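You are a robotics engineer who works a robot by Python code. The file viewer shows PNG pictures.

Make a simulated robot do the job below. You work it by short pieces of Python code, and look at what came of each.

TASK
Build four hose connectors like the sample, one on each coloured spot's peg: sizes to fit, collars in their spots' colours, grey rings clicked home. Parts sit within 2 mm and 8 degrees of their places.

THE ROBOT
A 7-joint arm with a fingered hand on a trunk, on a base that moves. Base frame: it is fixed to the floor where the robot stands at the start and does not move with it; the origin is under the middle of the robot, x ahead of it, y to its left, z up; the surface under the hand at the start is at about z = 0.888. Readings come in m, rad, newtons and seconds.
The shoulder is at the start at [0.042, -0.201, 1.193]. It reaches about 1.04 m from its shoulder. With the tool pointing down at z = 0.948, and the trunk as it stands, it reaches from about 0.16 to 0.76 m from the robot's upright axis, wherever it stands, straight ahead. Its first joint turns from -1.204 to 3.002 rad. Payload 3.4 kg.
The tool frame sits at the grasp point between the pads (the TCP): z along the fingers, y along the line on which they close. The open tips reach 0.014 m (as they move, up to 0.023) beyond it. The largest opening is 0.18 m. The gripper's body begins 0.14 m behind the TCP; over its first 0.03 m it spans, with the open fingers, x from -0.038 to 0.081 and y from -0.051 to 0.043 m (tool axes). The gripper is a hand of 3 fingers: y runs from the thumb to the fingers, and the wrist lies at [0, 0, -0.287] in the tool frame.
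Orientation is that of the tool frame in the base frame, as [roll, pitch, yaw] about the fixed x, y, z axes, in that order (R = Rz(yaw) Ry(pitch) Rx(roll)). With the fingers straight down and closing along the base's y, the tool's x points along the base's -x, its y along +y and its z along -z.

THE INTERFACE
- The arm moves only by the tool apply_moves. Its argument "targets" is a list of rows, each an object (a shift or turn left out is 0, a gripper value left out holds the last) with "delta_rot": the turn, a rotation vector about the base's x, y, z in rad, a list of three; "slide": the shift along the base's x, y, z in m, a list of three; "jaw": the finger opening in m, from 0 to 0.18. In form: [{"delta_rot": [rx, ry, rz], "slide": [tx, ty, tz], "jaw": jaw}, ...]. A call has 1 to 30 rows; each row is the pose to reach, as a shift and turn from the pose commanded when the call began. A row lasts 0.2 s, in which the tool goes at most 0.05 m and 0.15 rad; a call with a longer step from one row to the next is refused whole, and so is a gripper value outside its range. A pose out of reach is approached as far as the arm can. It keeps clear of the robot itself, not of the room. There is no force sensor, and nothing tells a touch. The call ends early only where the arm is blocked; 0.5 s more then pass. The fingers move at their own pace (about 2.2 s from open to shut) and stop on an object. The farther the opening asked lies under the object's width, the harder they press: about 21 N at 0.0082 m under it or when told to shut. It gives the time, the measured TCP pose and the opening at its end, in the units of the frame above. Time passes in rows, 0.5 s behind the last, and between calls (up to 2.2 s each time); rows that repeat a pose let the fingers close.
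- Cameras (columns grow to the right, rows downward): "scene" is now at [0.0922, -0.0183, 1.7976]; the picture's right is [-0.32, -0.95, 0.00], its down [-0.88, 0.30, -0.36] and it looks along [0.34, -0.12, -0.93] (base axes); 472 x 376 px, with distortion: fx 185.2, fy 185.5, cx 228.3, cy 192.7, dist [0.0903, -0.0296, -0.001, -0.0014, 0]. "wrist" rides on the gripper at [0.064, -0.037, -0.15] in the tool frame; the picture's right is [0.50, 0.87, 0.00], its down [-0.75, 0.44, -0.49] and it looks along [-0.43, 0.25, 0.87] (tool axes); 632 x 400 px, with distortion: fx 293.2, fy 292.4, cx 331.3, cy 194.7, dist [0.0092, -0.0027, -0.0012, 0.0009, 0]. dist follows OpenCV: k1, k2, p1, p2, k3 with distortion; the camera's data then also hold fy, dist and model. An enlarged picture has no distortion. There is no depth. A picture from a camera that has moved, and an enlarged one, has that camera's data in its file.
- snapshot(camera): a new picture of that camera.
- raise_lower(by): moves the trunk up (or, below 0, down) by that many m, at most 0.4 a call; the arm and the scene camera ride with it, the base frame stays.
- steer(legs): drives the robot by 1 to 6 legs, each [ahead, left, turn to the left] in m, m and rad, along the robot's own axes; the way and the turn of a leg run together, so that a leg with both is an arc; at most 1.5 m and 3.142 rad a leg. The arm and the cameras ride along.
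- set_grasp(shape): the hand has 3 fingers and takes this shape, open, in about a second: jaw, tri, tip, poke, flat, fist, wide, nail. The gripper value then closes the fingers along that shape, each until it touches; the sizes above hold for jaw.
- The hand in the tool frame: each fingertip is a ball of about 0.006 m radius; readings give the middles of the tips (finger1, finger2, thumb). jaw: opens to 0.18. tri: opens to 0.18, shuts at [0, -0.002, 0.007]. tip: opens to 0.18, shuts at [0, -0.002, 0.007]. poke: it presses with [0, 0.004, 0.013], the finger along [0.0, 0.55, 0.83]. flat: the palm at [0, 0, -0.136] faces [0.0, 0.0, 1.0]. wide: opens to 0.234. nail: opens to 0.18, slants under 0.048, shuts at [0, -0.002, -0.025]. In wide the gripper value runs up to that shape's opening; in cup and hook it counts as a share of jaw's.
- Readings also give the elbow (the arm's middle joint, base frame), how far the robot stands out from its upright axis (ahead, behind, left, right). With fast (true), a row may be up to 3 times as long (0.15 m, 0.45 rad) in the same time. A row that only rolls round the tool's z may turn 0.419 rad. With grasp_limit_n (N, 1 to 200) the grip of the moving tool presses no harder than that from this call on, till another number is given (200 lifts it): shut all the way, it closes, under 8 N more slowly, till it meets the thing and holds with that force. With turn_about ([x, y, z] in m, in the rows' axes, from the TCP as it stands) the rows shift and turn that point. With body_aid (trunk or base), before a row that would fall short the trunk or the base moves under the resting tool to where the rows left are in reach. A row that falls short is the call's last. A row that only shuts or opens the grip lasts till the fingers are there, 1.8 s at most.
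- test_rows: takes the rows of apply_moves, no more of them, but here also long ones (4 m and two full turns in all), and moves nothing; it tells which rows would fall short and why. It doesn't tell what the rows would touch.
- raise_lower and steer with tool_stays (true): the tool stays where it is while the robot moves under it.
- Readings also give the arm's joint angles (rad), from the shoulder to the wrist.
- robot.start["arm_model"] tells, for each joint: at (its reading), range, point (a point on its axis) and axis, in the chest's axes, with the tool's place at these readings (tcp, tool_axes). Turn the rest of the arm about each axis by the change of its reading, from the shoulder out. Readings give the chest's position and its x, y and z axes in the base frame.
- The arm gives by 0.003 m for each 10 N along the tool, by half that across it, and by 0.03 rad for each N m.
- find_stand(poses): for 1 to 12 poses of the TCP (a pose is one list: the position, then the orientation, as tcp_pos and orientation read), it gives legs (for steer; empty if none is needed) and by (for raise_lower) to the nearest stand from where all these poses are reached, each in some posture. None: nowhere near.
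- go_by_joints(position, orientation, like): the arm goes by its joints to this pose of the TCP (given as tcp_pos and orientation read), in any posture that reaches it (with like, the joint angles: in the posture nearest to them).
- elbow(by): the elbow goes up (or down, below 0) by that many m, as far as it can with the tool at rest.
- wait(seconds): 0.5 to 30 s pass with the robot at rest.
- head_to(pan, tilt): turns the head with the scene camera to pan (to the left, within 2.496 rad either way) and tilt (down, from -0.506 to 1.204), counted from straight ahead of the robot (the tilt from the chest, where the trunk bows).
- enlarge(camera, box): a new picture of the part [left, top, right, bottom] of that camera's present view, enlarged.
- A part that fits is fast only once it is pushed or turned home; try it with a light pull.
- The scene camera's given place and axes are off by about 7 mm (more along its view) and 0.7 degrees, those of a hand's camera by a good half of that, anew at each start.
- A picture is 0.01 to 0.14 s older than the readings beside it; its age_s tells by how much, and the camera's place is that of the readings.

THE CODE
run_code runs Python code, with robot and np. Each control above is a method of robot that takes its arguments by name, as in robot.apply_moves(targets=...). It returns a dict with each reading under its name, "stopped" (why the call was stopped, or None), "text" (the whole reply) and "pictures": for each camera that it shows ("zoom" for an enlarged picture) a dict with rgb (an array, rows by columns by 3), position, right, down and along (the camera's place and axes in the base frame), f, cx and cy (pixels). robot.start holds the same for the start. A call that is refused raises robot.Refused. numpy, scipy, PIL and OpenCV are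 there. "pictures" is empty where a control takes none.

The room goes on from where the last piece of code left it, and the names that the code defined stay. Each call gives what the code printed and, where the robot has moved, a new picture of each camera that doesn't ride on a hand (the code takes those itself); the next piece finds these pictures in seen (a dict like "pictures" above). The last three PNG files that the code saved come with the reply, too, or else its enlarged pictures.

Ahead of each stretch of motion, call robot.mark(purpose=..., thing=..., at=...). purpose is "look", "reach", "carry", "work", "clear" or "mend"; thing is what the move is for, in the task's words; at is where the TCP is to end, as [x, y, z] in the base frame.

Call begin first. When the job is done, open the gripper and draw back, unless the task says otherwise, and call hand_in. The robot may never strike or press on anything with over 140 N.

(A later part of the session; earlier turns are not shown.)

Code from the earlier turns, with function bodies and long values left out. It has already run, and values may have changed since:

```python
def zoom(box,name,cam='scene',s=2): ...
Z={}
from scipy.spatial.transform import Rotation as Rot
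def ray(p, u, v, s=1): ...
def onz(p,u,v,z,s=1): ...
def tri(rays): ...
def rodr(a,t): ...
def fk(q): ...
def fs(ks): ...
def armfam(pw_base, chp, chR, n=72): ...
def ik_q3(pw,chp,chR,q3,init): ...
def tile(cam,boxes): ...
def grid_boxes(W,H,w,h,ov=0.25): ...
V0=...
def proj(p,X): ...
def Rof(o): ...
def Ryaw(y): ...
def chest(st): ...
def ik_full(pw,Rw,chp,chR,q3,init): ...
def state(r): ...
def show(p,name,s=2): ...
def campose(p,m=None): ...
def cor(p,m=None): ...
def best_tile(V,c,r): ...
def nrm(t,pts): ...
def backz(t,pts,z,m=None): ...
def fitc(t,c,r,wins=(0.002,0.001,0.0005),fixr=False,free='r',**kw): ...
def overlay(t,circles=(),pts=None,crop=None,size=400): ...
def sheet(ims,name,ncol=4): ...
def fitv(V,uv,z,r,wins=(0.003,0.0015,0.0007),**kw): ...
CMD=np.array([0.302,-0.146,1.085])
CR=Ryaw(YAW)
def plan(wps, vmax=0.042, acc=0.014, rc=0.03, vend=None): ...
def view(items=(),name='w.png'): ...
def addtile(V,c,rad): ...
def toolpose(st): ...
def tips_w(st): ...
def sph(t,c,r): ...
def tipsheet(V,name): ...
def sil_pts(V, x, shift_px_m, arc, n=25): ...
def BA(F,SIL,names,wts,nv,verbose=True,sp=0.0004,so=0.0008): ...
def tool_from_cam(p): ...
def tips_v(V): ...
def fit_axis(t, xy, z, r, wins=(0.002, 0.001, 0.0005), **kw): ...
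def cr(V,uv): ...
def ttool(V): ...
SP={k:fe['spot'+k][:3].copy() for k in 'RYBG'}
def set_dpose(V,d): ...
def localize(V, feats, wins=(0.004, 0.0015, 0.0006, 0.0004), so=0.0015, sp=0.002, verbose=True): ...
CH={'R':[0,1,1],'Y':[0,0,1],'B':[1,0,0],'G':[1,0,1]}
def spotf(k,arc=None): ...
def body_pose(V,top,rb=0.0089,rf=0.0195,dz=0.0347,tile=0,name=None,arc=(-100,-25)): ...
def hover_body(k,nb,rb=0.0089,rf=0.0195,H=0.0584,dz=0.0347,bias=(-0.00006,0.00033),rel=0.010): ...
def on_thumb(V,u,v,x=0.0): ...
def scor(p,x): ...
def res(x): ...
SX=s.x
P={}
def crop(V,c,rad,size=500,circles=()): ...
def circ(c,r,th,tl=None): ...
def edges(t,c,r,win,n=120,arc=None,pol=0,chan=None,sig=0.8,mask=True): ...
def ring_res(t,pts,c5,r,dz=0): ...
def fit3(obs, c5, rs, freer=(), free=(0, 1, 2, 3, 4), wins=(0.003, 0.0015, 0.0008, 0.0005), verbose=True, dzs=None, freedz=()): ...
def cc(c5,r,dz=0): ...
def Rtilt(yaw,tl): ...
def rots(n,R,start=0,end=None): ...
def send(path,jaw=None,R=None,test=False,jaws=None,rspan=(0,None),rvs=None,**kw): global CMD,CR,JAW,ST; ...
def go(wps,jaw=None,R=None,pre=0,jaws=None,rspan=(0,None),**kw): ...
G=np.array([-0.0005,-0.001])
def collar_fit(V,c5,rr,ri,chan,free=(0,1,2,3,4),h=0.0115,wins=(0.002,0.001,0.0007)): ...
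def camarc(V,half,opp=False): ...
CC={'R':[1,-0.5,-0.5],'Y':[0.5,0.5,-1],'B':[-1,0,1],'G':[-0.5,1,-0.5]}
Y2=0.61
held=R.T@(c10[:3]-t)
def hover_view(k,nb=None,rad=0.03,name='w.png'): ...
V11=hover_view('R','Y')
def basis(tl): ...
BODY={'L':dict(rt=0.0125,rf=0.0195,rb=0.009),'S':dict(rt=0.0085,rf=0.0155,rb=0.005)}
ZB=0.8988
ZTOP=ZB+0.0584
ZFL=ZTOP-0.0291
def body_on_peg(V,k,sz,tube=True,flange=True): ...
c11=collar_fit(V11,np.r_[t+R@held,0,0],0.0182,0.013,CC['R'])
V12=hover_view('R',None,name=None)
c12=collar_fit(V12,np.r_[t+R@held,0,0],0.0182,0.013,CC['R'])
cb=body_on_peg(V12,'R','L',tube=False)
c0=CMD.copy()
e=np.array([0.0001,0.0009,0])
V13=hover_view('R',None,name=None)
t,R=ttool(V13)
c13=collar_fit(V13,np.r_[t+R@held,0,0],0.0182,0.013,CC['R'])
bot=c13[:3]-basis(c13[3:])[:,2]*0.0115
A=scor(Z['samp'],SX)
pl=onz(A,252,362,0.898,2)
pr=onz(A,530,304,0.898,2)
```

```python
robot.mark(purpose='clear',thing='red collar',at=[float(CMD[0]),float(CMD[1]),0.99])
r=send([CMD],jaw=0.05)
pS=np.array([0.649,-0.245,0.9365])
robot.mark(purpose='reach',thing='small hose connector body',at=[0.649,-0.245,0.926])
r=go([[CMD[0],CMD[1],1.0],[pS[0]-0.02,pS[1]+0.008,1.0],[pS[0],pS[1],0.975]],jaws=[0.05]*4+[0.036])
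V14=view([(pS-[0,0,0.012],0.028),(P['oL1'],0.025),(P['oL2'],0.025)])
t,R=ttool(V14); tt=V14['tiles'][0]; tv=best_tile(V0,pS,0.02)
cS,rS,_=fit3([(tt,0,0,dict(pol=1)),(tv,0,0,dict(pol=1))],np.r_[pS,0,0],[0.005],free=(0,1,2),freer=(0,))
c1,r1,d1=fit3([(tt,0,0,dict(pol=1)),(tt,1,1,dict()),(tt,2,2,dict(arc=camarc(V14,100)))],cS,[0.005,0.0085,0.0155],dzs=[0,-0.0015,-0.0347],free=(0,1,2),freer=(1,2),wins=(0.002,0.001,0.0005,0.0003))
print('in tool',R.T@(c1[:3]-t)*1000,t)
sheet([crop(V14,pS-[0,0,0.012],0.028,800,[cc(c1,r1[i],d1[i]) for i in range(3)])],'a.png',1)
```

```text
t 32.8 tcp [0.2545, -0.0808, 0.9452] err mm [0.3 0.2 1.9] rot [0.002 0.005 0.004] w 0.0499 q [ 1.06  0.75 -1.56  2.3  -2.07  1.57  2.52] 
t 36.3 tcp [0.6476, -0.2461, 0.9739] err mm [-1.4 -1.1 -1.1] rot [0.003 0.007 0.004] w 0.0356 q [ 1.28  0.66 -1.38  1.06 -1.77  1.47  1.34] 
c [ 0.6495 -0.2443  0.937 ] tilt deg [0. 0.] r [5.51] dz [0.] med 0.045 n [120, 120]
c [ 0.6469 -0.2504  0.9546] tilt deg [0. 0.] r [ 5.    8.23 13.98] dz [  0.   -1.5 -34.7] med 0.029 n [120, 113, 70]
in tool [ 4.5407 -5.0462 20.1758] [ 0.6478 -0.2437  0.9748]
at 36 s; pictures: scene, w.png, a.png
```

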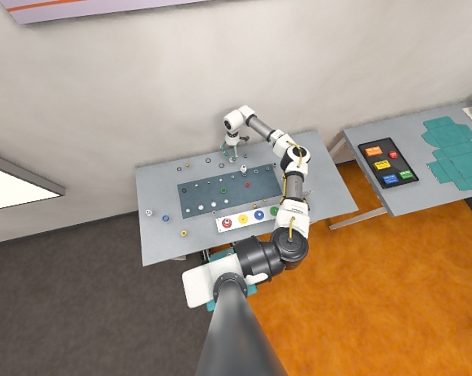

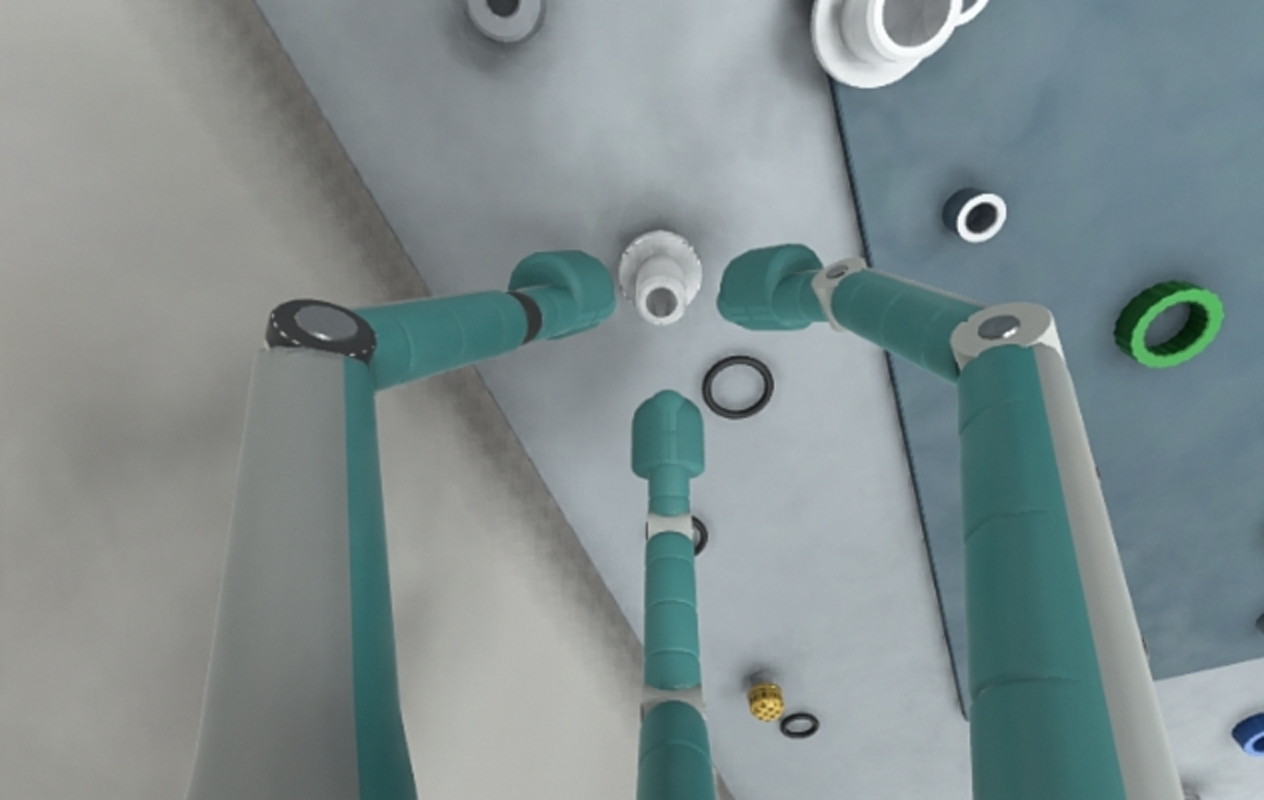

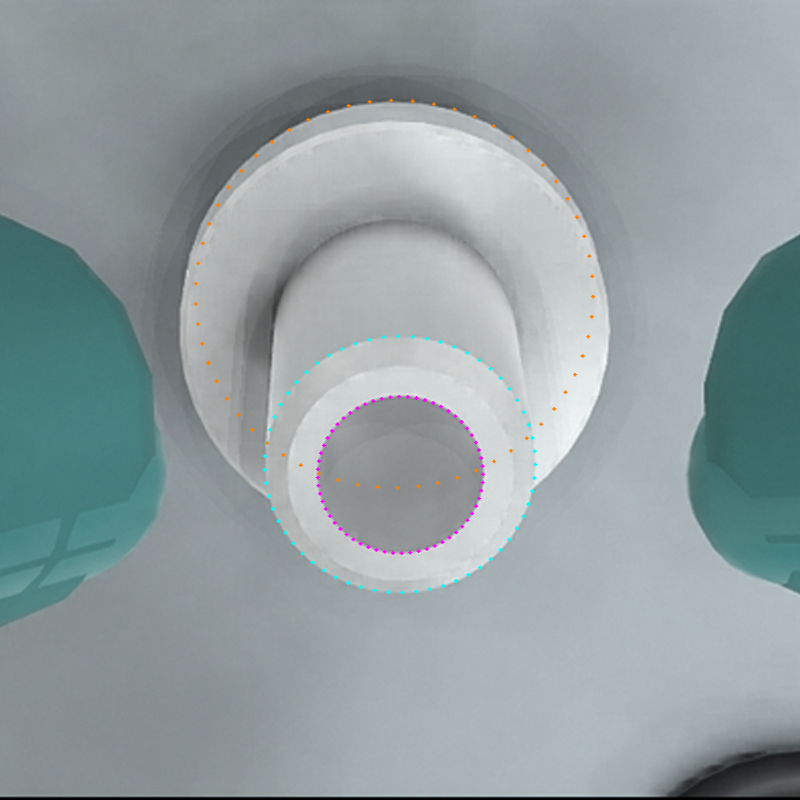

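```python
BODY['S']=dict(rt=0.009,rf=0.016,rb=0.0055)
def body_fit(V,top,sz,tilt=False,verbose=True,half=30):
    B=BODY[sz]; tt=V['tiles'][0]
    c,_,_=fit3([(tt,0,0,dict(pol=1))],np.r_[top,0,0],[B['rb']],free=(0,1),wins=(0.003,0.0015),verbose=False)
    c,_,_=fit3([(tt,0,0,dict(pol=1))],c,[B['rb']],free=(0,1,2),wins=(0.001,0.0005),verbose=False)
    c,_,_=fit3([(tt,0,0,dict(pol=1)),(tt,1,1,dict()),(tt,2,2,dict(arc=camarc(V,half)))],c,[B['rb'],B['rt'],B['rf']],dzs=[0,-0.0015,-0.0347],free=(0,1,2,3,4) if tilt else (0,1,2),wins=(0.0012,0.0006,0.0003),verbose=verbose)
    t,R=ttool(V); print('top in tool',R.T@(c[:3]-t)*1000)
    return c
def body_pic(V,c,sz,name='a.png'):
    B=BODY[sz]; sheet([crop(V,c[:3]-[0,0,0.012],0.03,700,[cc(c,B['rb']),cc(c,B['rt'],-0.0015),cc(c,B['rf'],-0.0347)])],name,1)
c1=body_fit(V14,cS[:3],'S',tilt=True,half=70); c1=body_fit(V14,cS[:3],'S',half=70)
def descend_to(V,c,ztool,jaw,lat=0.4):
    t,R=ttool(V); rel=R.T@(c[:3]-t); dz=rel[2]-ztool
    return go([CMD+R@np.r_[rel[:2]-G,dz*lat],CMD+R@np.r_[rel[:2]-G,dz]],jaw=jaw,vmax=0.02,acc=0.008)
r=descend_to(V14,c1,-0.010,0.030)
V15=view([(CMD+[0,0,0.0],0.026)],name=None)
t,R=ttool(V15); c2=body_fit(V15,t+R@np.r_[G,-0.010],'S'); body_pic(V15,c2,'S')
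```

```text
c [ 0.6494 -0.2446  0.9379] tilt deg [-0.2  0. ] r [ 5.5  9.  16. ] dz [  0.   -1.5 -34.7] med 0.027 n [120, 112, 120]
top in tool [-0.8227 -1.8471 36.8771]
c [ 0.6494 -0.2446  0.9379] tilt deg [0. 0.] r [ 5.5  9.  16. ] dz [  0.   -1.5 -34.7] med 0.034 n [120, 111, 120]
top in tool [-0.8553 -1.8625 36.9165]
t 37.8 tcp [0.6495, -0.2458, 0.9272] err mm [ 0.  -0.5 -0.9] rot [0.002 0.005 0.004] w 0.0292 q [ 1.22  0.63 -1.39  0.99 -1.79  1.39  1.31] 
c [ 0.6493 -0.2452  0.9383] tilt deg [0. 0.] r [ 5.5  9.  16. ] dz [  0.   -1.5 -34.7] med 0.023 n [120, 97, 120]
top in tool [ 0.4728 -0.1556 -9.7462]
at 38 s; pictures: scene, a.png
```

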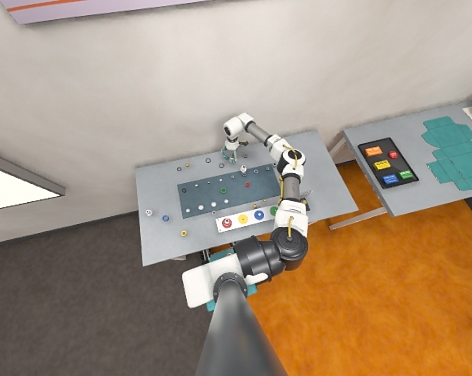

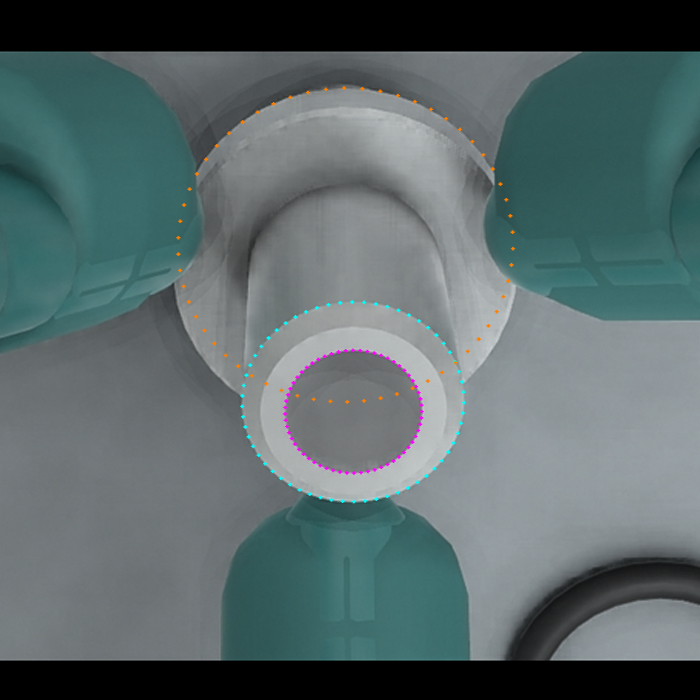

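```python
G=np.array([0.0,0.0])
r=send([CMD,CMD],jaws=[0.012,0.012])
tgt=np.r_[SP['G'][:2],0.973]
robot.mark(purpose='carry',thing='small hose connector body to the green peg',at=[float(tgt[0]),float(tgt[1]),0.947])
r=go([[CMD[0],CMD[1],1.015],[0.5,-0.293,1.015],[tgt[0],tgt[1],0.992],tgt],rc=0.03)
def hover_body(k,nb,sz,name='w.png'):
    V=view([(CMD+[0,0,-0.003],0.028),(SP[k],0.04)]+([(SP[nb],0.04)] if nb else []),name=name)
    localize(V,[(SP[k],0.030,dict(pol=1,chan=CH[k],arc=camarc(V,85)),0.0003)]+([spotf(nb)] if nb else []))
    t,R=ttool(V); print('tool',t,'cmd',CMD,Rot.from_matrix(R@CR.T).as_rotvec())
    c=body_fit(V,t+R@np.r_[G,-0.010],sz,tilt=True)
    foot=c[:3]-basis(c[3:])[:,2]*0.0584
    print('foot-peg',(foot-SP[k])*1000,'top-peg',(c[:3]-SP[k])*1000); body_pic(V,c,sz)
    return V,c,foot
V16,c,foot=hover_body('G','B','S')
```

```text
t 38.8 tcp [0.6495, -0.2456, 0.927] err mm [ 0.  -0.3 -1.1] rot [0.002 0.005 0.004] w 0.0166 q [ 1.22  0.63 -1.39  0.99 -1.79  1.39  1.31] 
t 43.5 tcp [0.2319, -0.3794, 0.972] err mm [ 1.1  0.2 -1. ] rot [0.002 0.005 0.004] w 0.0171 q [ 1.06  1.76 -1.56  2.28 -1.83  1.14  1.53] 
dpose [ 0.71 -1.03 -0.12 -0.59  0.25  0.5 ] sd [0.32 0.27 0.3  1.3  1.41 0.67] [(119, 0.046), (90, 0.054)]
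tool [ 0.2316 -0.3805  0.973 ] cmd [ 0.2308 -0.3796  0.973 ] [0.0031 0.0034 0.0017]
c [ 0.2325 -0.3774  0.9844] tilt deg [-0.7  1.9] r [ 5.5  9.  16. ] dz [  0.   -1.5 -34.7] med 0.034 n [120, 72, 73]
top in tool [ -2.4965   2.0208 -11.3918]
foot-peg [ 2.4408  0.2213 27.228 ] top-peg [ 1.7257  2.1708 85.5911]
at 43 s; pictures: scene, w.png, a.png
```

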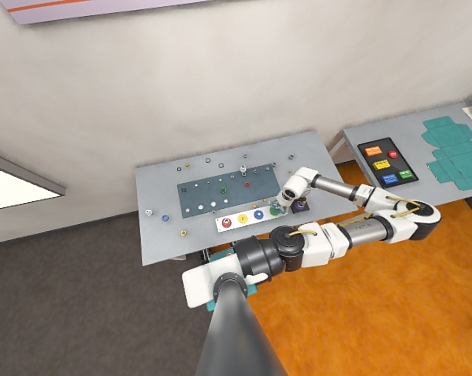

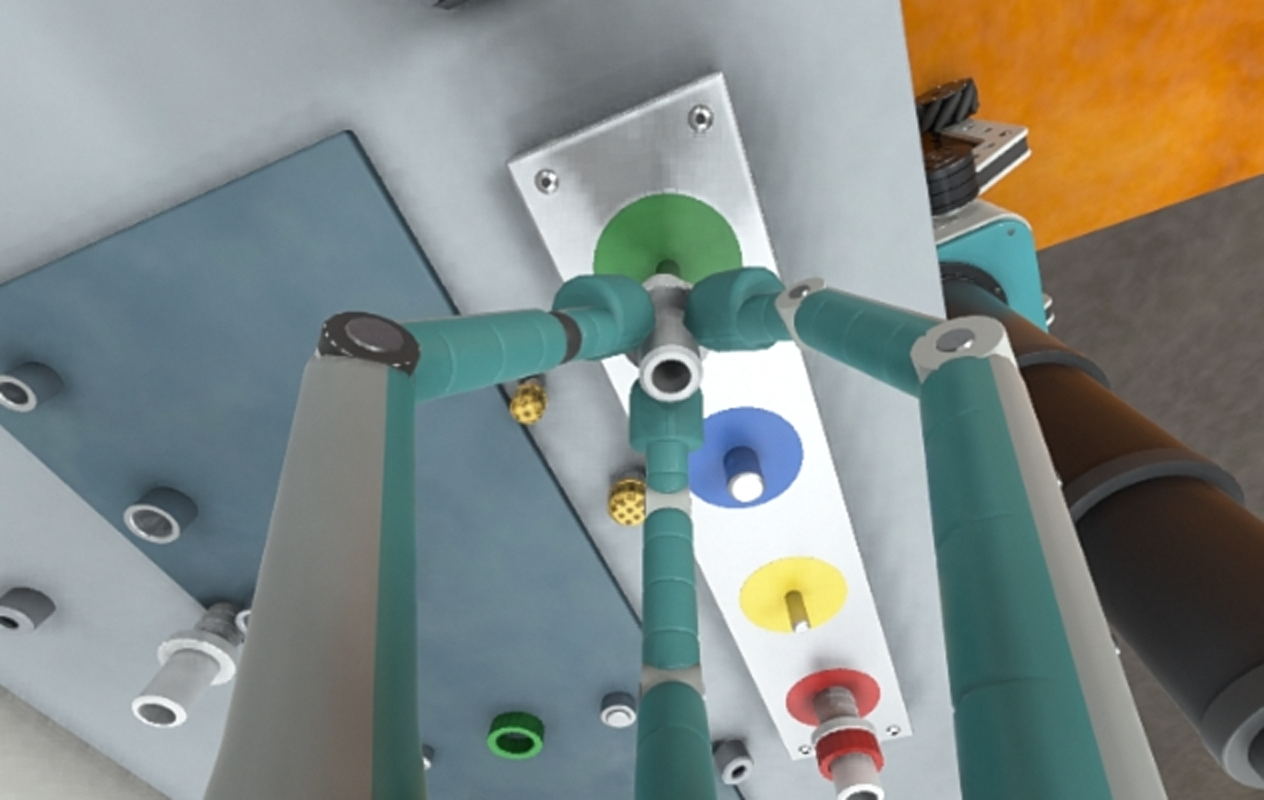

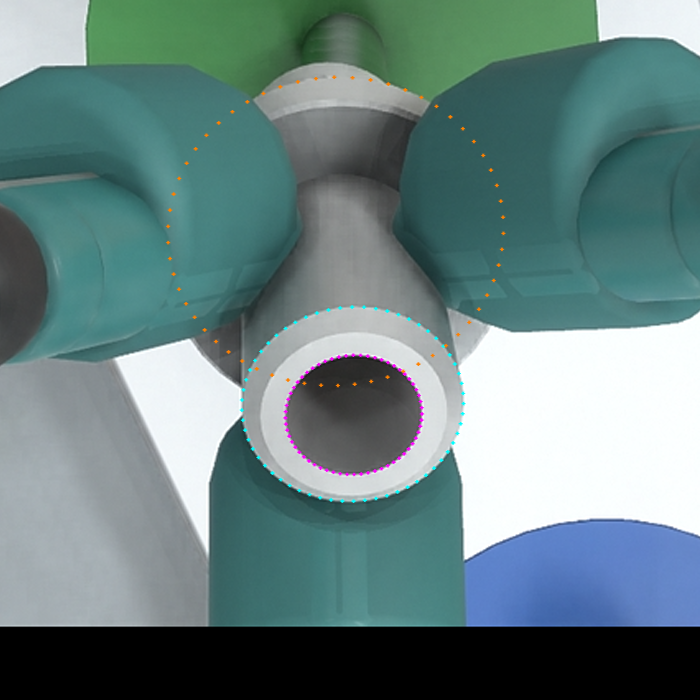

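```python
tt=V16['tiles'][0]
cf,rf_,_=fit3([(tt,0,0,dict(arc=camarc(V16,38),pol=-1))],np.r_[foot,c[3:]],[0.0088],free=(0,1),wins=(0.0015,0.0007,0.0004))
print('foot direct',(cf[:3]-SP['G'])*1000)
sheet([crop(V16,foot+[0,0,0.005],0.015,700,[cc(np.r_[foot,c[3:]],0.0088),cc(cf,0.0088),cc(c,0.016,-0.0347),cc(c,0.016,-0.0291),(SP['G'],0.0048)])],'a.png',1)
```

```text
c [ 0.2331 -0.3797  0.9261] tilt deg [-0.7  1.9] r [8.8] dz [0.] med 0.033 n [120]
foot direct [ 2.3277 -0.0436 27.228 ]
at 43 s; pictures: a.png
```

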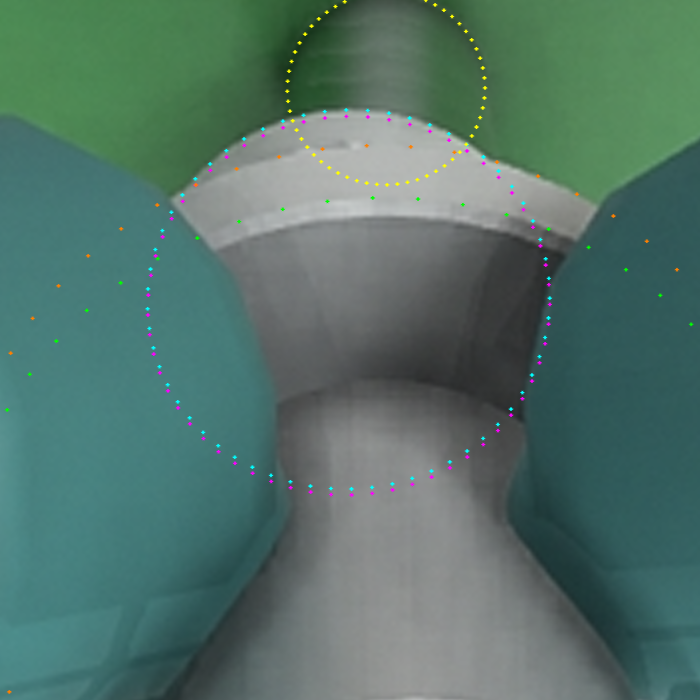

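```python
def align(V,pt,tl,goal,n=2):
    # turn so that axis tl is upright, and bring point pt (on the held part) to goal; returns CMD and R
    t,R=ttool(V); Rc=basis(tl).T
    return CMD+(goal+Rc@(t-pt)-t),Rc@CR
cn,Rn=align(V16,foot,c[3:],SP['G']+[0,0,0.0235])
r=send([CMD+(cn-CMD)*[0.7,0.7,0.4],cn],R=Rn)
V17,c,foot=hover_body('G','B','S',None)
```

```text
t 44.6 tcp [0.2289, -0.382, 0.9703] err mm [-0.  -0.6  1.1] rot [-0.003  0.003  0.004] w 0.0164 q [ 1.05  1.78 -1.57  2.26 -1.8   1.11  1.48] 
dpose [ 0.56 -1.04  0.55 -0.29  0.24  0.83] sd [0.31 0.25 0.31 1.29 1.4  0.68] [(118, 0.046), (83, 0.052)]
tool [ 0.2286 -0.3823  0.9694] cmd [ 0.2289 -0.3814  0.9692] [-0.0039  0.0005  0.002 ]
c [ 0.2298 -0.3801  0.9812] tilt deg [-0.7  0.7] r [ 5.5  9.  16. ] dz [  0.   -1.5 -34.7] med 0.035 n [120, 71, 38]
top in tool [ -2.3307   1.5366 -11.7073]
foot-peg [-0.2781 -1.1647 23.9688] top-peg [-0.9698 -0.456  82.3605]
at 45 s; pictures: scene, a.png
```

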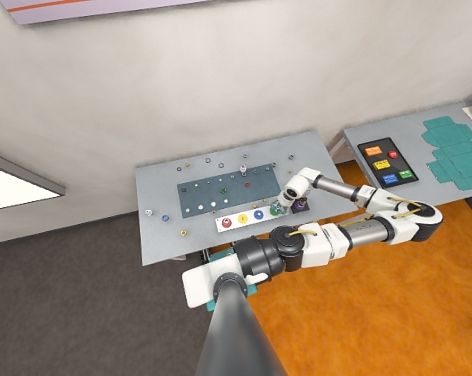

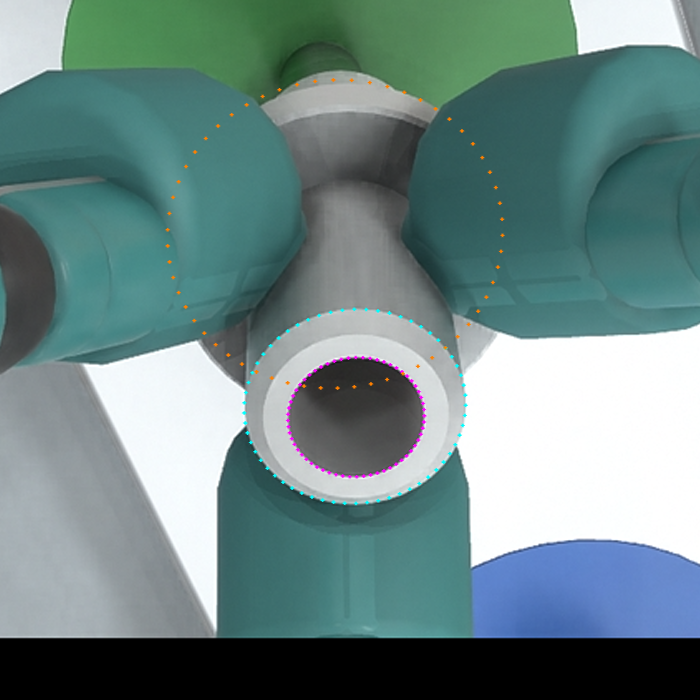

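```python
def body_fit2(V,c,sz):
    B=BODY[sz]; tt=V['tiles'][0]
    c,_,_=fit3([(tt,0,0,dict(pol=1)),(tt,1,1,dict()),(tt,2,2,dict(arc=camarc(V,38),pol=-1))],c,[B['rb'],B['rt'],B['rt']-0.0002],dzs=[0,-0.0015,-0.0584],wins=(0.0015,0.0008,0.0004))
    return c
c2=body_fit2(V17,c,'S'); foot2=c2[:3]-basis(c2[3:])[:,2]*0.0584; print((foot2-SP['G'])*1000,(c2[:3]-SP['G'])*1000)
sheet([crop(V17,foot+[0,0,0.005],0.015,700,[cc(np.r_[foot,c[3:]],0.0088),cc(np.r_[foot2,c2[3:]],0.0088),cc(c2,0.016,-0.0347),(SP['G'],0.0048)])],'a.png',1)
```

```text
c [ 0.2299 -0.3799  0.9809] tilt deg [ 0.6 -0.1] r [5.5 9.  8.8] dz [  0.   -1.5 -58.4] med 0.031 n [120, 76, 120]
[-1.5003 -0.1746 23.7016] [-0.9125 -0.3239 82.0984]
at 45 s; pictures: a.png
```

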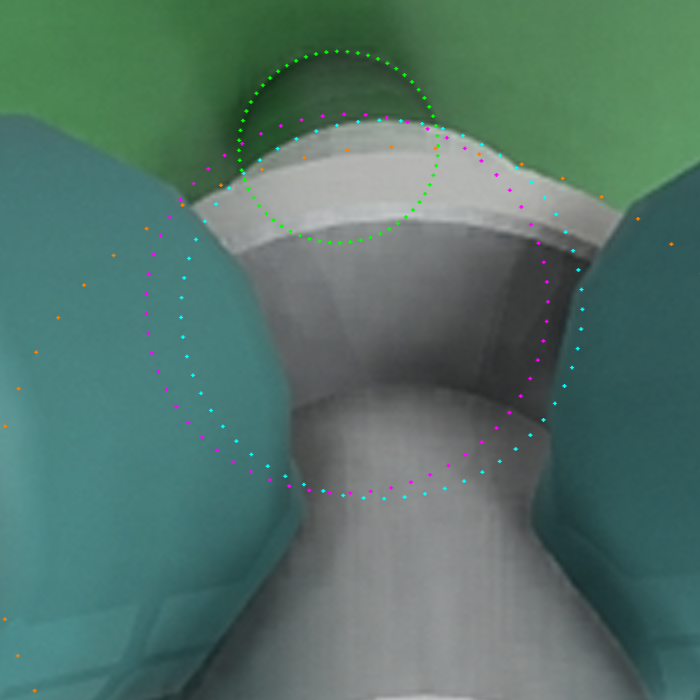

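```python
c0=CMD.copy(); e=np.array([0.0013,0.0002,0])
r=send([c0+e+[0,0,-0.001],c0+e+[0,0,-0.004],c0+e+[0,0,-0.010],c0+e*0.9+[0,0,-0.017],c0+e*0.8+[0,0,-0.022],c0+e*0.8+[0,0,-0.024]])
V18,c,foot=hover_body('G','B','S',None)
```

```text
t 46.2 tcp [0.2294, -0.3818, 0.946] err mm [-0.6 -0.6  0.8] rot [-0.003  0.003  0.004] w 0.0165 q [ 1.02  1.74 -1.6   2.22 -1.84  1.06  1.51] 
dpose [ 0.23 -2.86 -1.08 -0.85  0.36  0.89] sd [0.28 0.21 0.31 1.29 1.37 0.71] [(98, 0.043), (92, 0.045)]
tool [ 0.2306 -0.3817  0.9455] cmd [ 0.23   -0.3812  0.9452] [-0.0021  0.0027  0.0016]
c [ 0.2316 -0.3794  0.9571] tilt deg [ 0.4 -0.3] r [ 5.5  9.  16. ] dz [  0.   -1.5 -34.7] med 0.036 n [120, 75, 108]
top in tool [ -2.1873   1.7182 -11.5018]
foot-peg [ 0.4667  0.511  -0.1667] top-peg [ 0.8329  0.2081 58.2313]
at 46 s; pictures: scene, a.png
```

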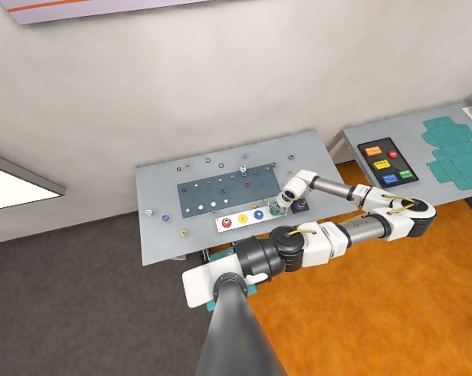

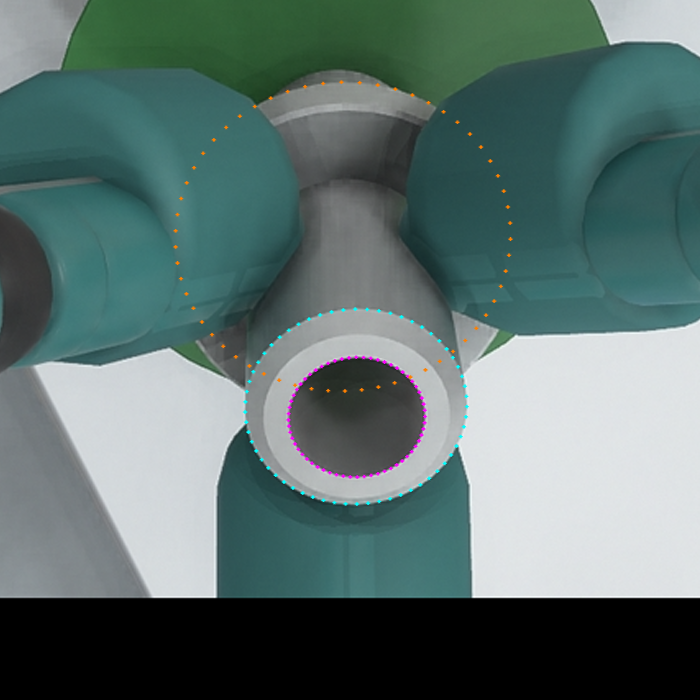

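```python
robot.mark(purpose='clear',thing='small hose connector body on the green peg',at=[float(CMD[0]),float(CMD[1]),0.99])
r=send([CMD],jaw=0.036)
pG=np.array([0.388,-0.626,0.8895])
robot.mark(purpose='reach',thing='small green collar',at=[0.388,-0.626,0.892])
r=go([[CMD[0],CMD[1],0.995],[0.385,-0.41,0.99],[pG[0],pG[1]+0.02,0.96],[pG[0],pG[1],0.935]],jaw=0.040,R=Ryaw(Y2),rspan=(2,None),rc=0.05)
V19=view([(pG,0.026),(P['capD']-[0,0,0.01],0.025),(P['greyL2'],0.03),(P['greyL1'],0.03)])
def collar_top(V,c,rr,k,free=(0,1,2)):
    tt=V['tiles'][0]; kw=dict(pol=-1,chan=CC[k],n=240)
    c,_,_=fit3([(tt,0,0,kw)],np.r_[c[:3],0,0],[rr],free=(0,1),wins=(0.004,0.002),verbose=False)
    c,_,_=fit3([(tt,0,0,kw)],c,[rr],free=free,wins=(0.0015,0.001,0.0007))
    t,R=ttool(V); print('in tool',R.T@(c[:3]-t)*1000)
    return c
cg=collar_top(V19,pG,0.0147,'G')
sheet([crop(V19,cg[:3],0.026,600,[cc(cg,0.0147),cc(cg,0.0147,-0.0115)]),crop(V19,P['capD']-[0,0,0.01],0.025,600),crop(V19,P['greyL1'],0.03,600)],'a.png',3)
```

```text
t 47.5 tcp [0.2316, -0.3831, 0.9457] err mm [ 1.6 -1.9  0.5] rot [-0.003  0.003  0.004] w 0.0352 q [ 1.02  1.74 -1.6   2.22 -1.84  1.06  1.51] 
t 51.4 tcp [0.3881, -0.6258, 0.9358] err mm [0.1 0.2 0.8] rot [ 0.003  0.004 -0.002] w 0.0398 q [ 0.96  1.52 -1.41  1.32 -1.48  1.14  0.73] 
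c [ 0.3867 -0.6258  0.8882] tilt deg [0. 0.] r [14.7] dz [0.] med 0.177 n [240]
in tool [ 0.6153 -0.851  46.1619]
at 51 s; pictures: scene, w.png, a.png
```

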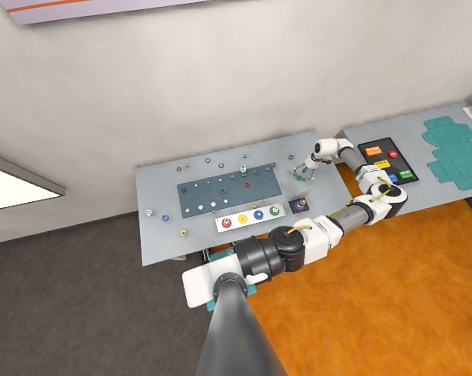

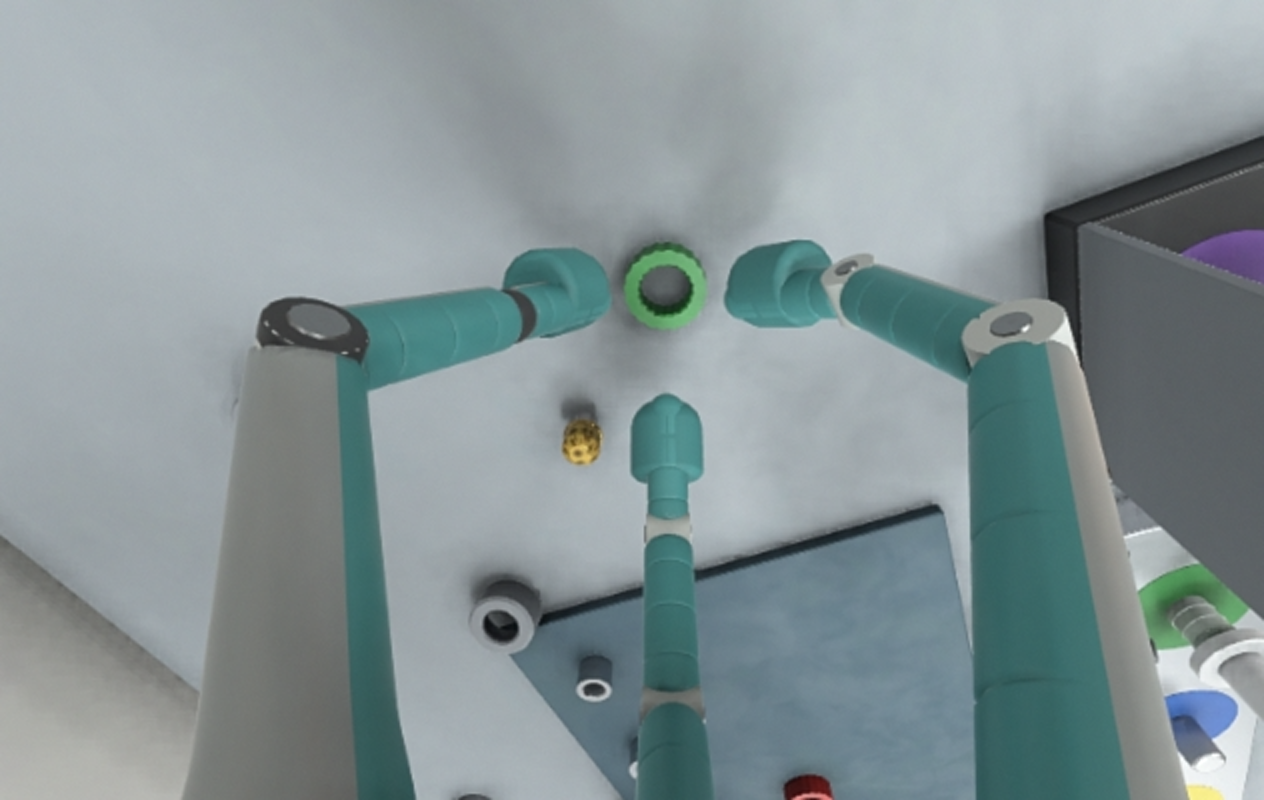

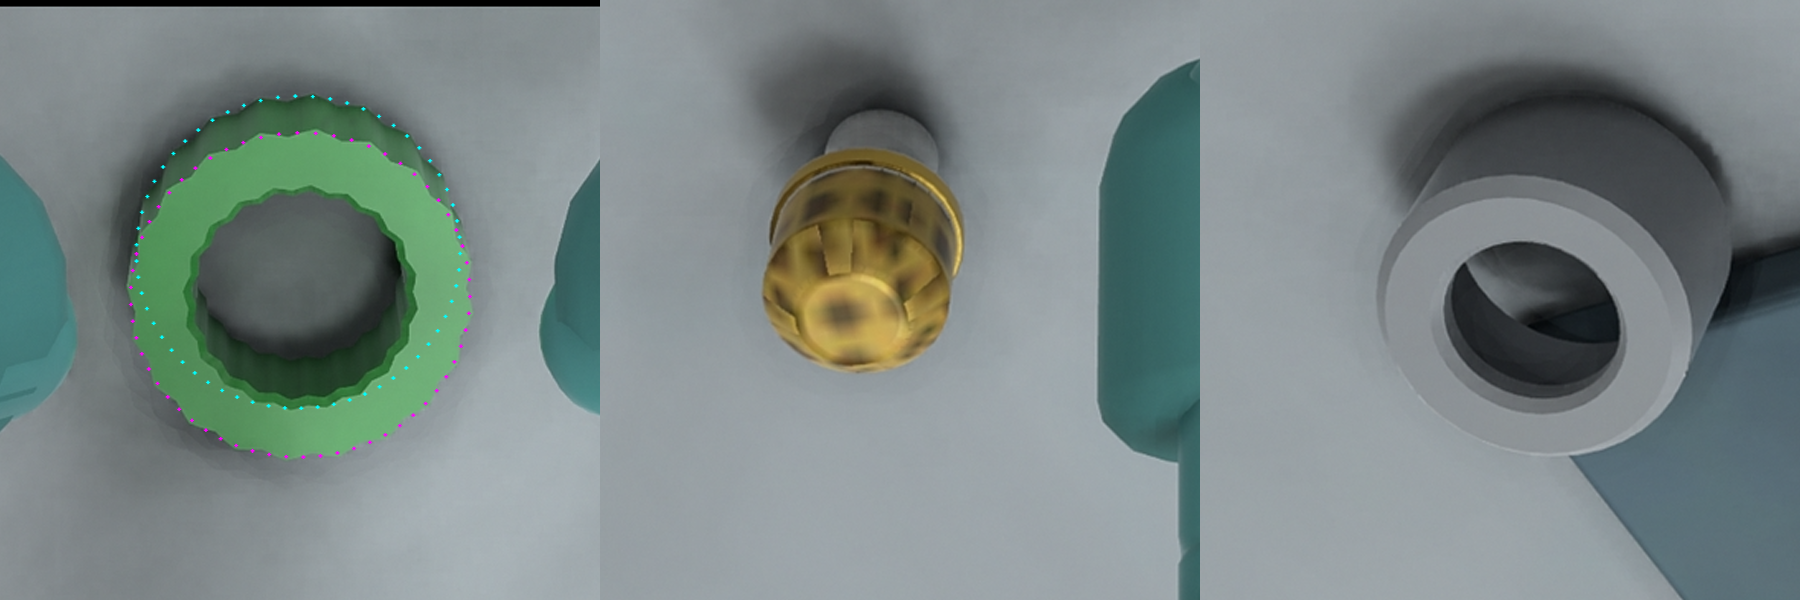

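```python
def descend_grip(V,c,ztool,jaw0,jaw1,lat=0.4,**kw):
    t,R=ttool(V); rel=R.T@(c[:3]-t); dz=rel[2]-ztool
    path=plan([CMD+R@np.r_[rel[:2]-G,dz*lat],CMD+R@np.r_[rel[:2]-G,dz]],vmax=0.02,acc=0.008)
    n=len(path); path=np.vstack([path,[path[-1]]*3])
    return send(path,jaws=[jaw0]*(n+1)+[jaw1]*2,**kw)
r=descend_grip(V19,cg,0.0025,0.040,0.023)
V20=view([(CMD,0.028)],name=None); t,R=ttool(V20)
c20=collar_fit(V20,np.r_[t+R@np.r_[G,0.003],0,0],0.0147,0.0095,CC['G']); held=R.T@(c20[:3]-t)
sheet([crop(V20,c20[:3],0.028,600,[cc(c20,0.0147),cc(c20,0.0147,-0.0115)])],'a.png',1)
```

```text
t 53.9 tcp [0.3896, -0.6269, 0.8934] err mm [ 1.8 -0.1  2.1] rot [ 0.002  0.001 -0.002] w 0.0291 q [ 0.9   1.47 -1.43  1.24 -1.45  1.05  0.71] 
c [ 0.3903 -0.6242  0.8905] tilt deg [-0.5 -0.9] r [14.7] dz [  0.  -11.5] med 0.173 n [157, 80]
in tool [-1.6004  0.2509  4.1577] axis in tool deg [ 0.891  -0.3151]
at 54 s; pictures: scene, a.png
```

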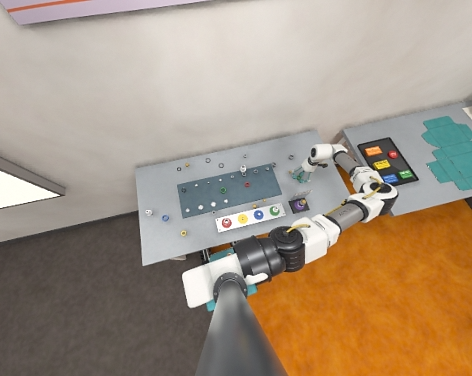

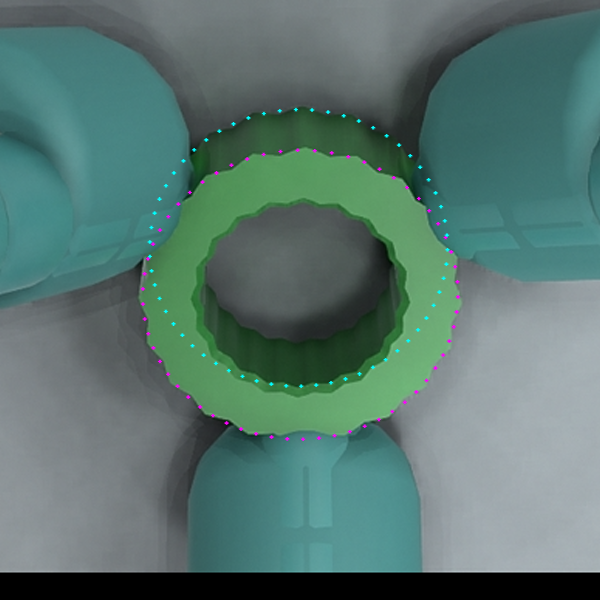

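```python
tgt=np.r_[SP['G'][:2]-(Ryaw(Y2)@np.r_[held[:2],0])[:2],0.978]
robot.mark(purpose='carry',thing='small green collar onto the body on the green peg',at=[float(tgt[0]),float(tgt[1]),0.943])
r=go([[CMD[0],CMD[1],0.95],[0.385,-0.41,0.99],[tgt[0],tgt[1],0.995],tgt],rc=0.05)
def hover_collar(k,nb,sz,rr):
    V=hover_view(k,nb,name=None); t,R=ttool(V)
    c=collar_fit(V,np.r_[t+R@held,0,0],rr,0.0,CC[k])
    body_on_peg(V,k,sz,tube=False); cb=body_on_peg(V,k,sz,flange=False)
    bot=c[:3]-basis(c[3:])[:,2]*0.0115; e=bot-np.r_[cb[:2],ZTOP]
    print('collar bottom - tube top',e*1000)
    sheet([crop(V,c[:3]-[0,0,0.015],0.032,800,[cc(c,rr),cc(c,rr,-0.0115),(np.r_[cb[:2],ZTOP-0.0015],BODY[sz]['rt']),(np.r_[cb[:2],ZTOP-0.0347],BODY[sz]['rf'])])],'a.png',1)
    return V,c,e
V21,c21,e=hover_collar('G','B','S',0.0147)
```

```text
t 57.6 tcp [0.2295, -0.3813, 0.9777] err mm [-0.1 -0.6 -0.3] rot [ 0.003  0.004 -0.002] w 0.0292 q [ 0.93  1.78 -1.44  2.29 -1.81  1.12  1.54] 
dpose [-0.28 -0.9  -1.69 -0.65  0.28 -0.3 ] sd [0.33 0.27 0.3  1.31 1.4  0.67] [(116, 0.047), (87, 0.049)]
tool [ 0.2295 -0.3809  0.9783] cmd [ 0.2296 -0.3807  0.978 ] [ 0.0025  0.0024 -0.0043]
c [ 0.2312 -0.38    0.9737] tilt deg [-0.3 -0.6] r [14.7] dz [  0.  -11.5] med 0.186 n [147, 76]
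in tool [-1.8835 -0.2663  4.5799] axis in tool deg [ 0.6384 -0.081 ]
flange-peg [0.4473 0.3221]
tube-peg [0.3554 0.3237]
collar bottom - tube top [ 0.1212 -0.6429  4.9695]
at 58 s; pictures: scene, a.png
```

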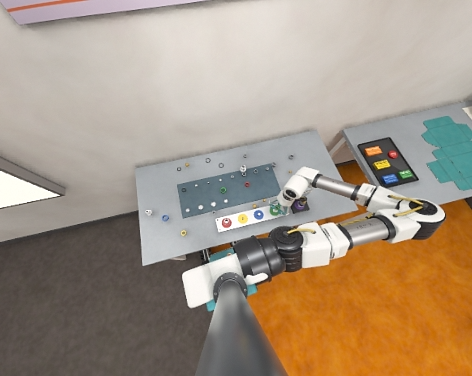

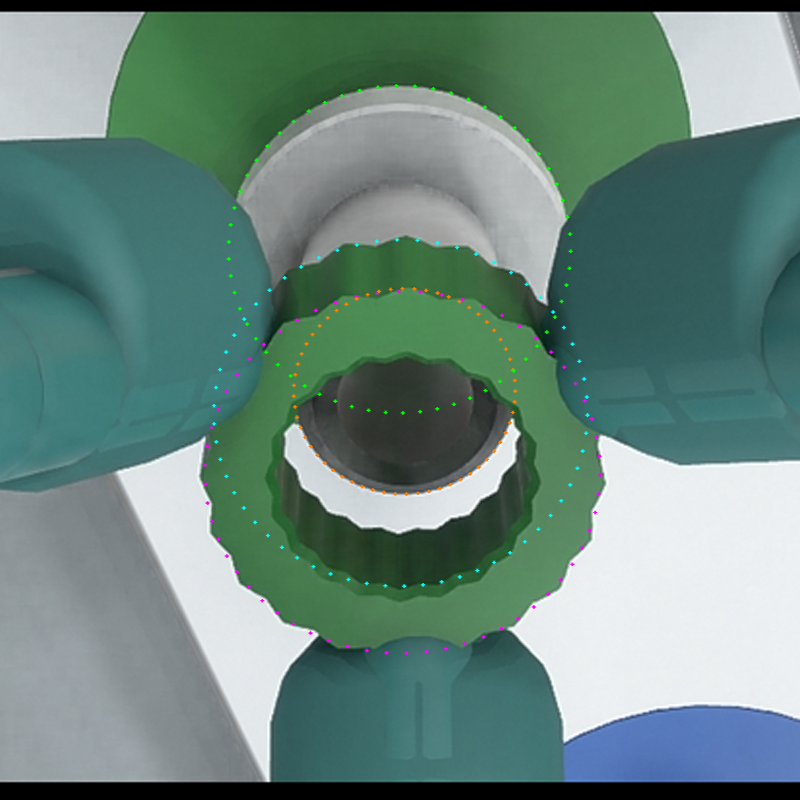

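```python
def lower(e,depth,steps=(0.002,0.005,0.009,0.015,0.022,0.029,0.036),**kw):
    c0=CMD.copy(); ee=np.array([-e[0],-e[1],0])
    zs=[z for z in steps if z<depth-0.003]+[depth-0.0015,depth]
    return send([c0+ee*(0.8 if i==0 else 1)+[0,0,-z] for i,z in enumerate(zs)],**kw)
r=lower(e,e[2]+0.0291)
def seated_collar(k,nb,rr):
    V=hover_view(k,nb,name=None); t,R=ttool(V)
    c=collar_fit(V,np.r_[t+R@held,0,0],rr,0.0,CC[k])
    print('collar bottom - flange top',(c[:3]-basis(c[3:])[:,2]*0.0115-np.r_[SP[k][:2],ZFL])*1000)
    sheet([crop(V,c[:3]-[0,0,0.002],0.032,700,[cc(c,rr)])],'a.png',1); return V
V22=seated_collar('G','B',0.0147)
```

```text
t 59.6 tcp [0.2303, -0.3811, 0.9446] err mm [ 0.8 -1.   0.7] rot [ 0.003  0.004 -0.002] w 0.0293 q [ 0.89  1.72 -1.48  2.25 -1.88  1.06  1.58] 
dpose [ 0.04 -1.94 -0.07 -0.58  0.47  0.75] sd [0.28 0.23 0.31 1.33 1.39 0.74] [(87, 0.046), (89, 0.052)]
tool [ 0.2306 -0.3801  0.9438] cmd [ 0.2295 -0.3801  0.9439] [ 0.0026  0.0025 -0.0042]
c [ 0.2322 -0.3795  0.9397] tilt deg [ 0.3 -0.6] r [14.7] dz [  0.  -11.5] med 0.163 n [94, 77]
in tool [-1.6066 -0.4464  4.1224] axis in tool deg [ 0.1468 -0.4291]
collar bottom - flange top [1.3321 0.2205 0.0602]
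at 60 s; pictures: scene, a.png
```

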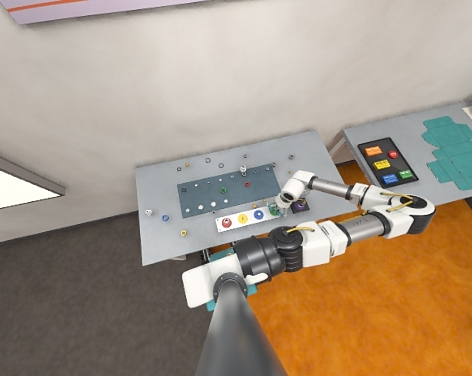

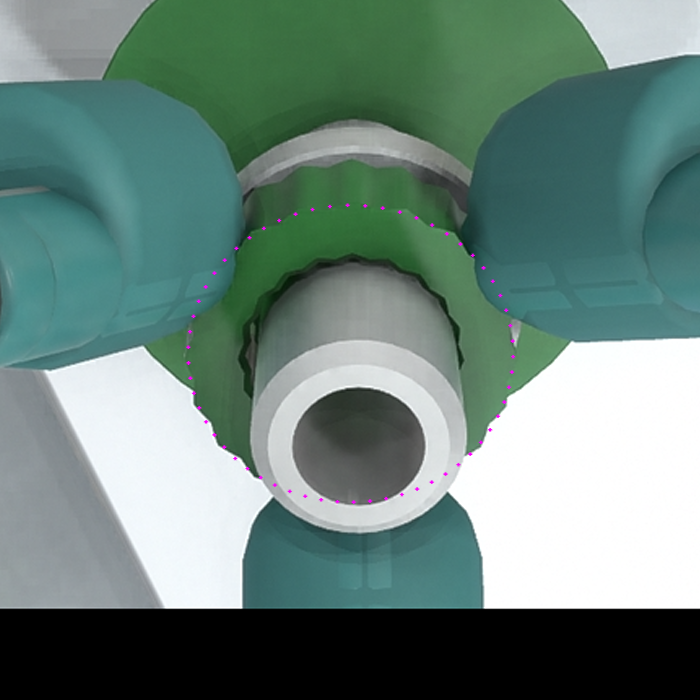

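```python
robot.mark(purpose='clear',thing='green collar',at=[0.27,-0.36,1.01])
r=send([CMD],jaw=0.046)
r=go([[CMD[0],CMD[1],1.0],[0.275,-0.357,1.01]],rc=0.02)
pO=np.array([0.6433,-0.171,0.880])
robot.mark(purpose='reach',thing='large black O-ring',at=[0.643,-0.171,0.87])
r=robot.set_grasp(shape='nail'); print(r['text']); ST=r
r=go([[0.56,-0.21,1.0],[pO[0],pO[1],0.96],[pO[0],pO[1],0.93]],jaw=0.045,rc=0.03)
print(r['fingertips'])
V23=view([(pO,0.03)])
for x in tips_v(V23): addtile(V23,x,0.02)
sheet([crop(V23,pO,0.03,600)]+[crop(V23,x,0.02,600,[(x,0.006)]) for x in tips_v(V23)],'a.png',2)
```

```text
t 61.0 tcp [0.2302, -0.3811, 0.9445] err mm [ 0.7 -1.   0.6] rot [ 0.003  0.004 -0.002] w 0.0449 q [ 0.89  1.72 -1.48  2.25 -1.89  1.06  1.58] 
t 63.0 tcp [0.2765, -0.357, 1.0114] err mm [1.5 0.  1.4] rot [ 0.003  0.004 -0.002] w 0.0459 q [ 0.97  1.66 -1.3   2.26 -1.74  1.29  1.6 ] 
time_s: 63.9
tcp_pos: [0.2765, -0.3568, 1.0116]
orientation: [3.137, -0.002, -2.534]
width: 0.1794
shape: nail
fingertips: [[0.0833, 0.0479, 0.0078], [-0.0825, 0.048, 0.0065], [-0.0009, -0.0968, 0.0083]]
joint angles: [0.967, 1.658, -1.295, 2.26, -1.742, 1.288, 1.597]
elbow: [0.025, -0.5877, 1.4021]
trunk travel left (down, up): [-0.5, 0.042]
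robot x, y, heading: [0.0011, 0.0015, -0.002]
stands out: [0.37, 0.259, 0.24, 0.66]
chest position: [0.0025, 0.0001, 1.3945]
chest axes: [[1.0, 0.0, -0.0023], [0.0, 1.0, 0.0], [0.0023, 0.0, 1.0]]
head pan, tilt: [-0.33, 1.201]
t 68.0 tcp [0.6441, -0.1704, 0.9275] err mm [ 0.8  0.6 -2.5] rot [-0.     0.005 -0.002] w 0.0447 q [ 1.19  0.53 -1.32  1.04 -1.88  1.45  1.45] 
[[0.0247, 0.0147, -0.0239], [-0.0251, 0.0141, -0.0244], [-0.0001, -0.0291, -0.0256]]
at 68 s; pictures: scene, w.png, a.png
```

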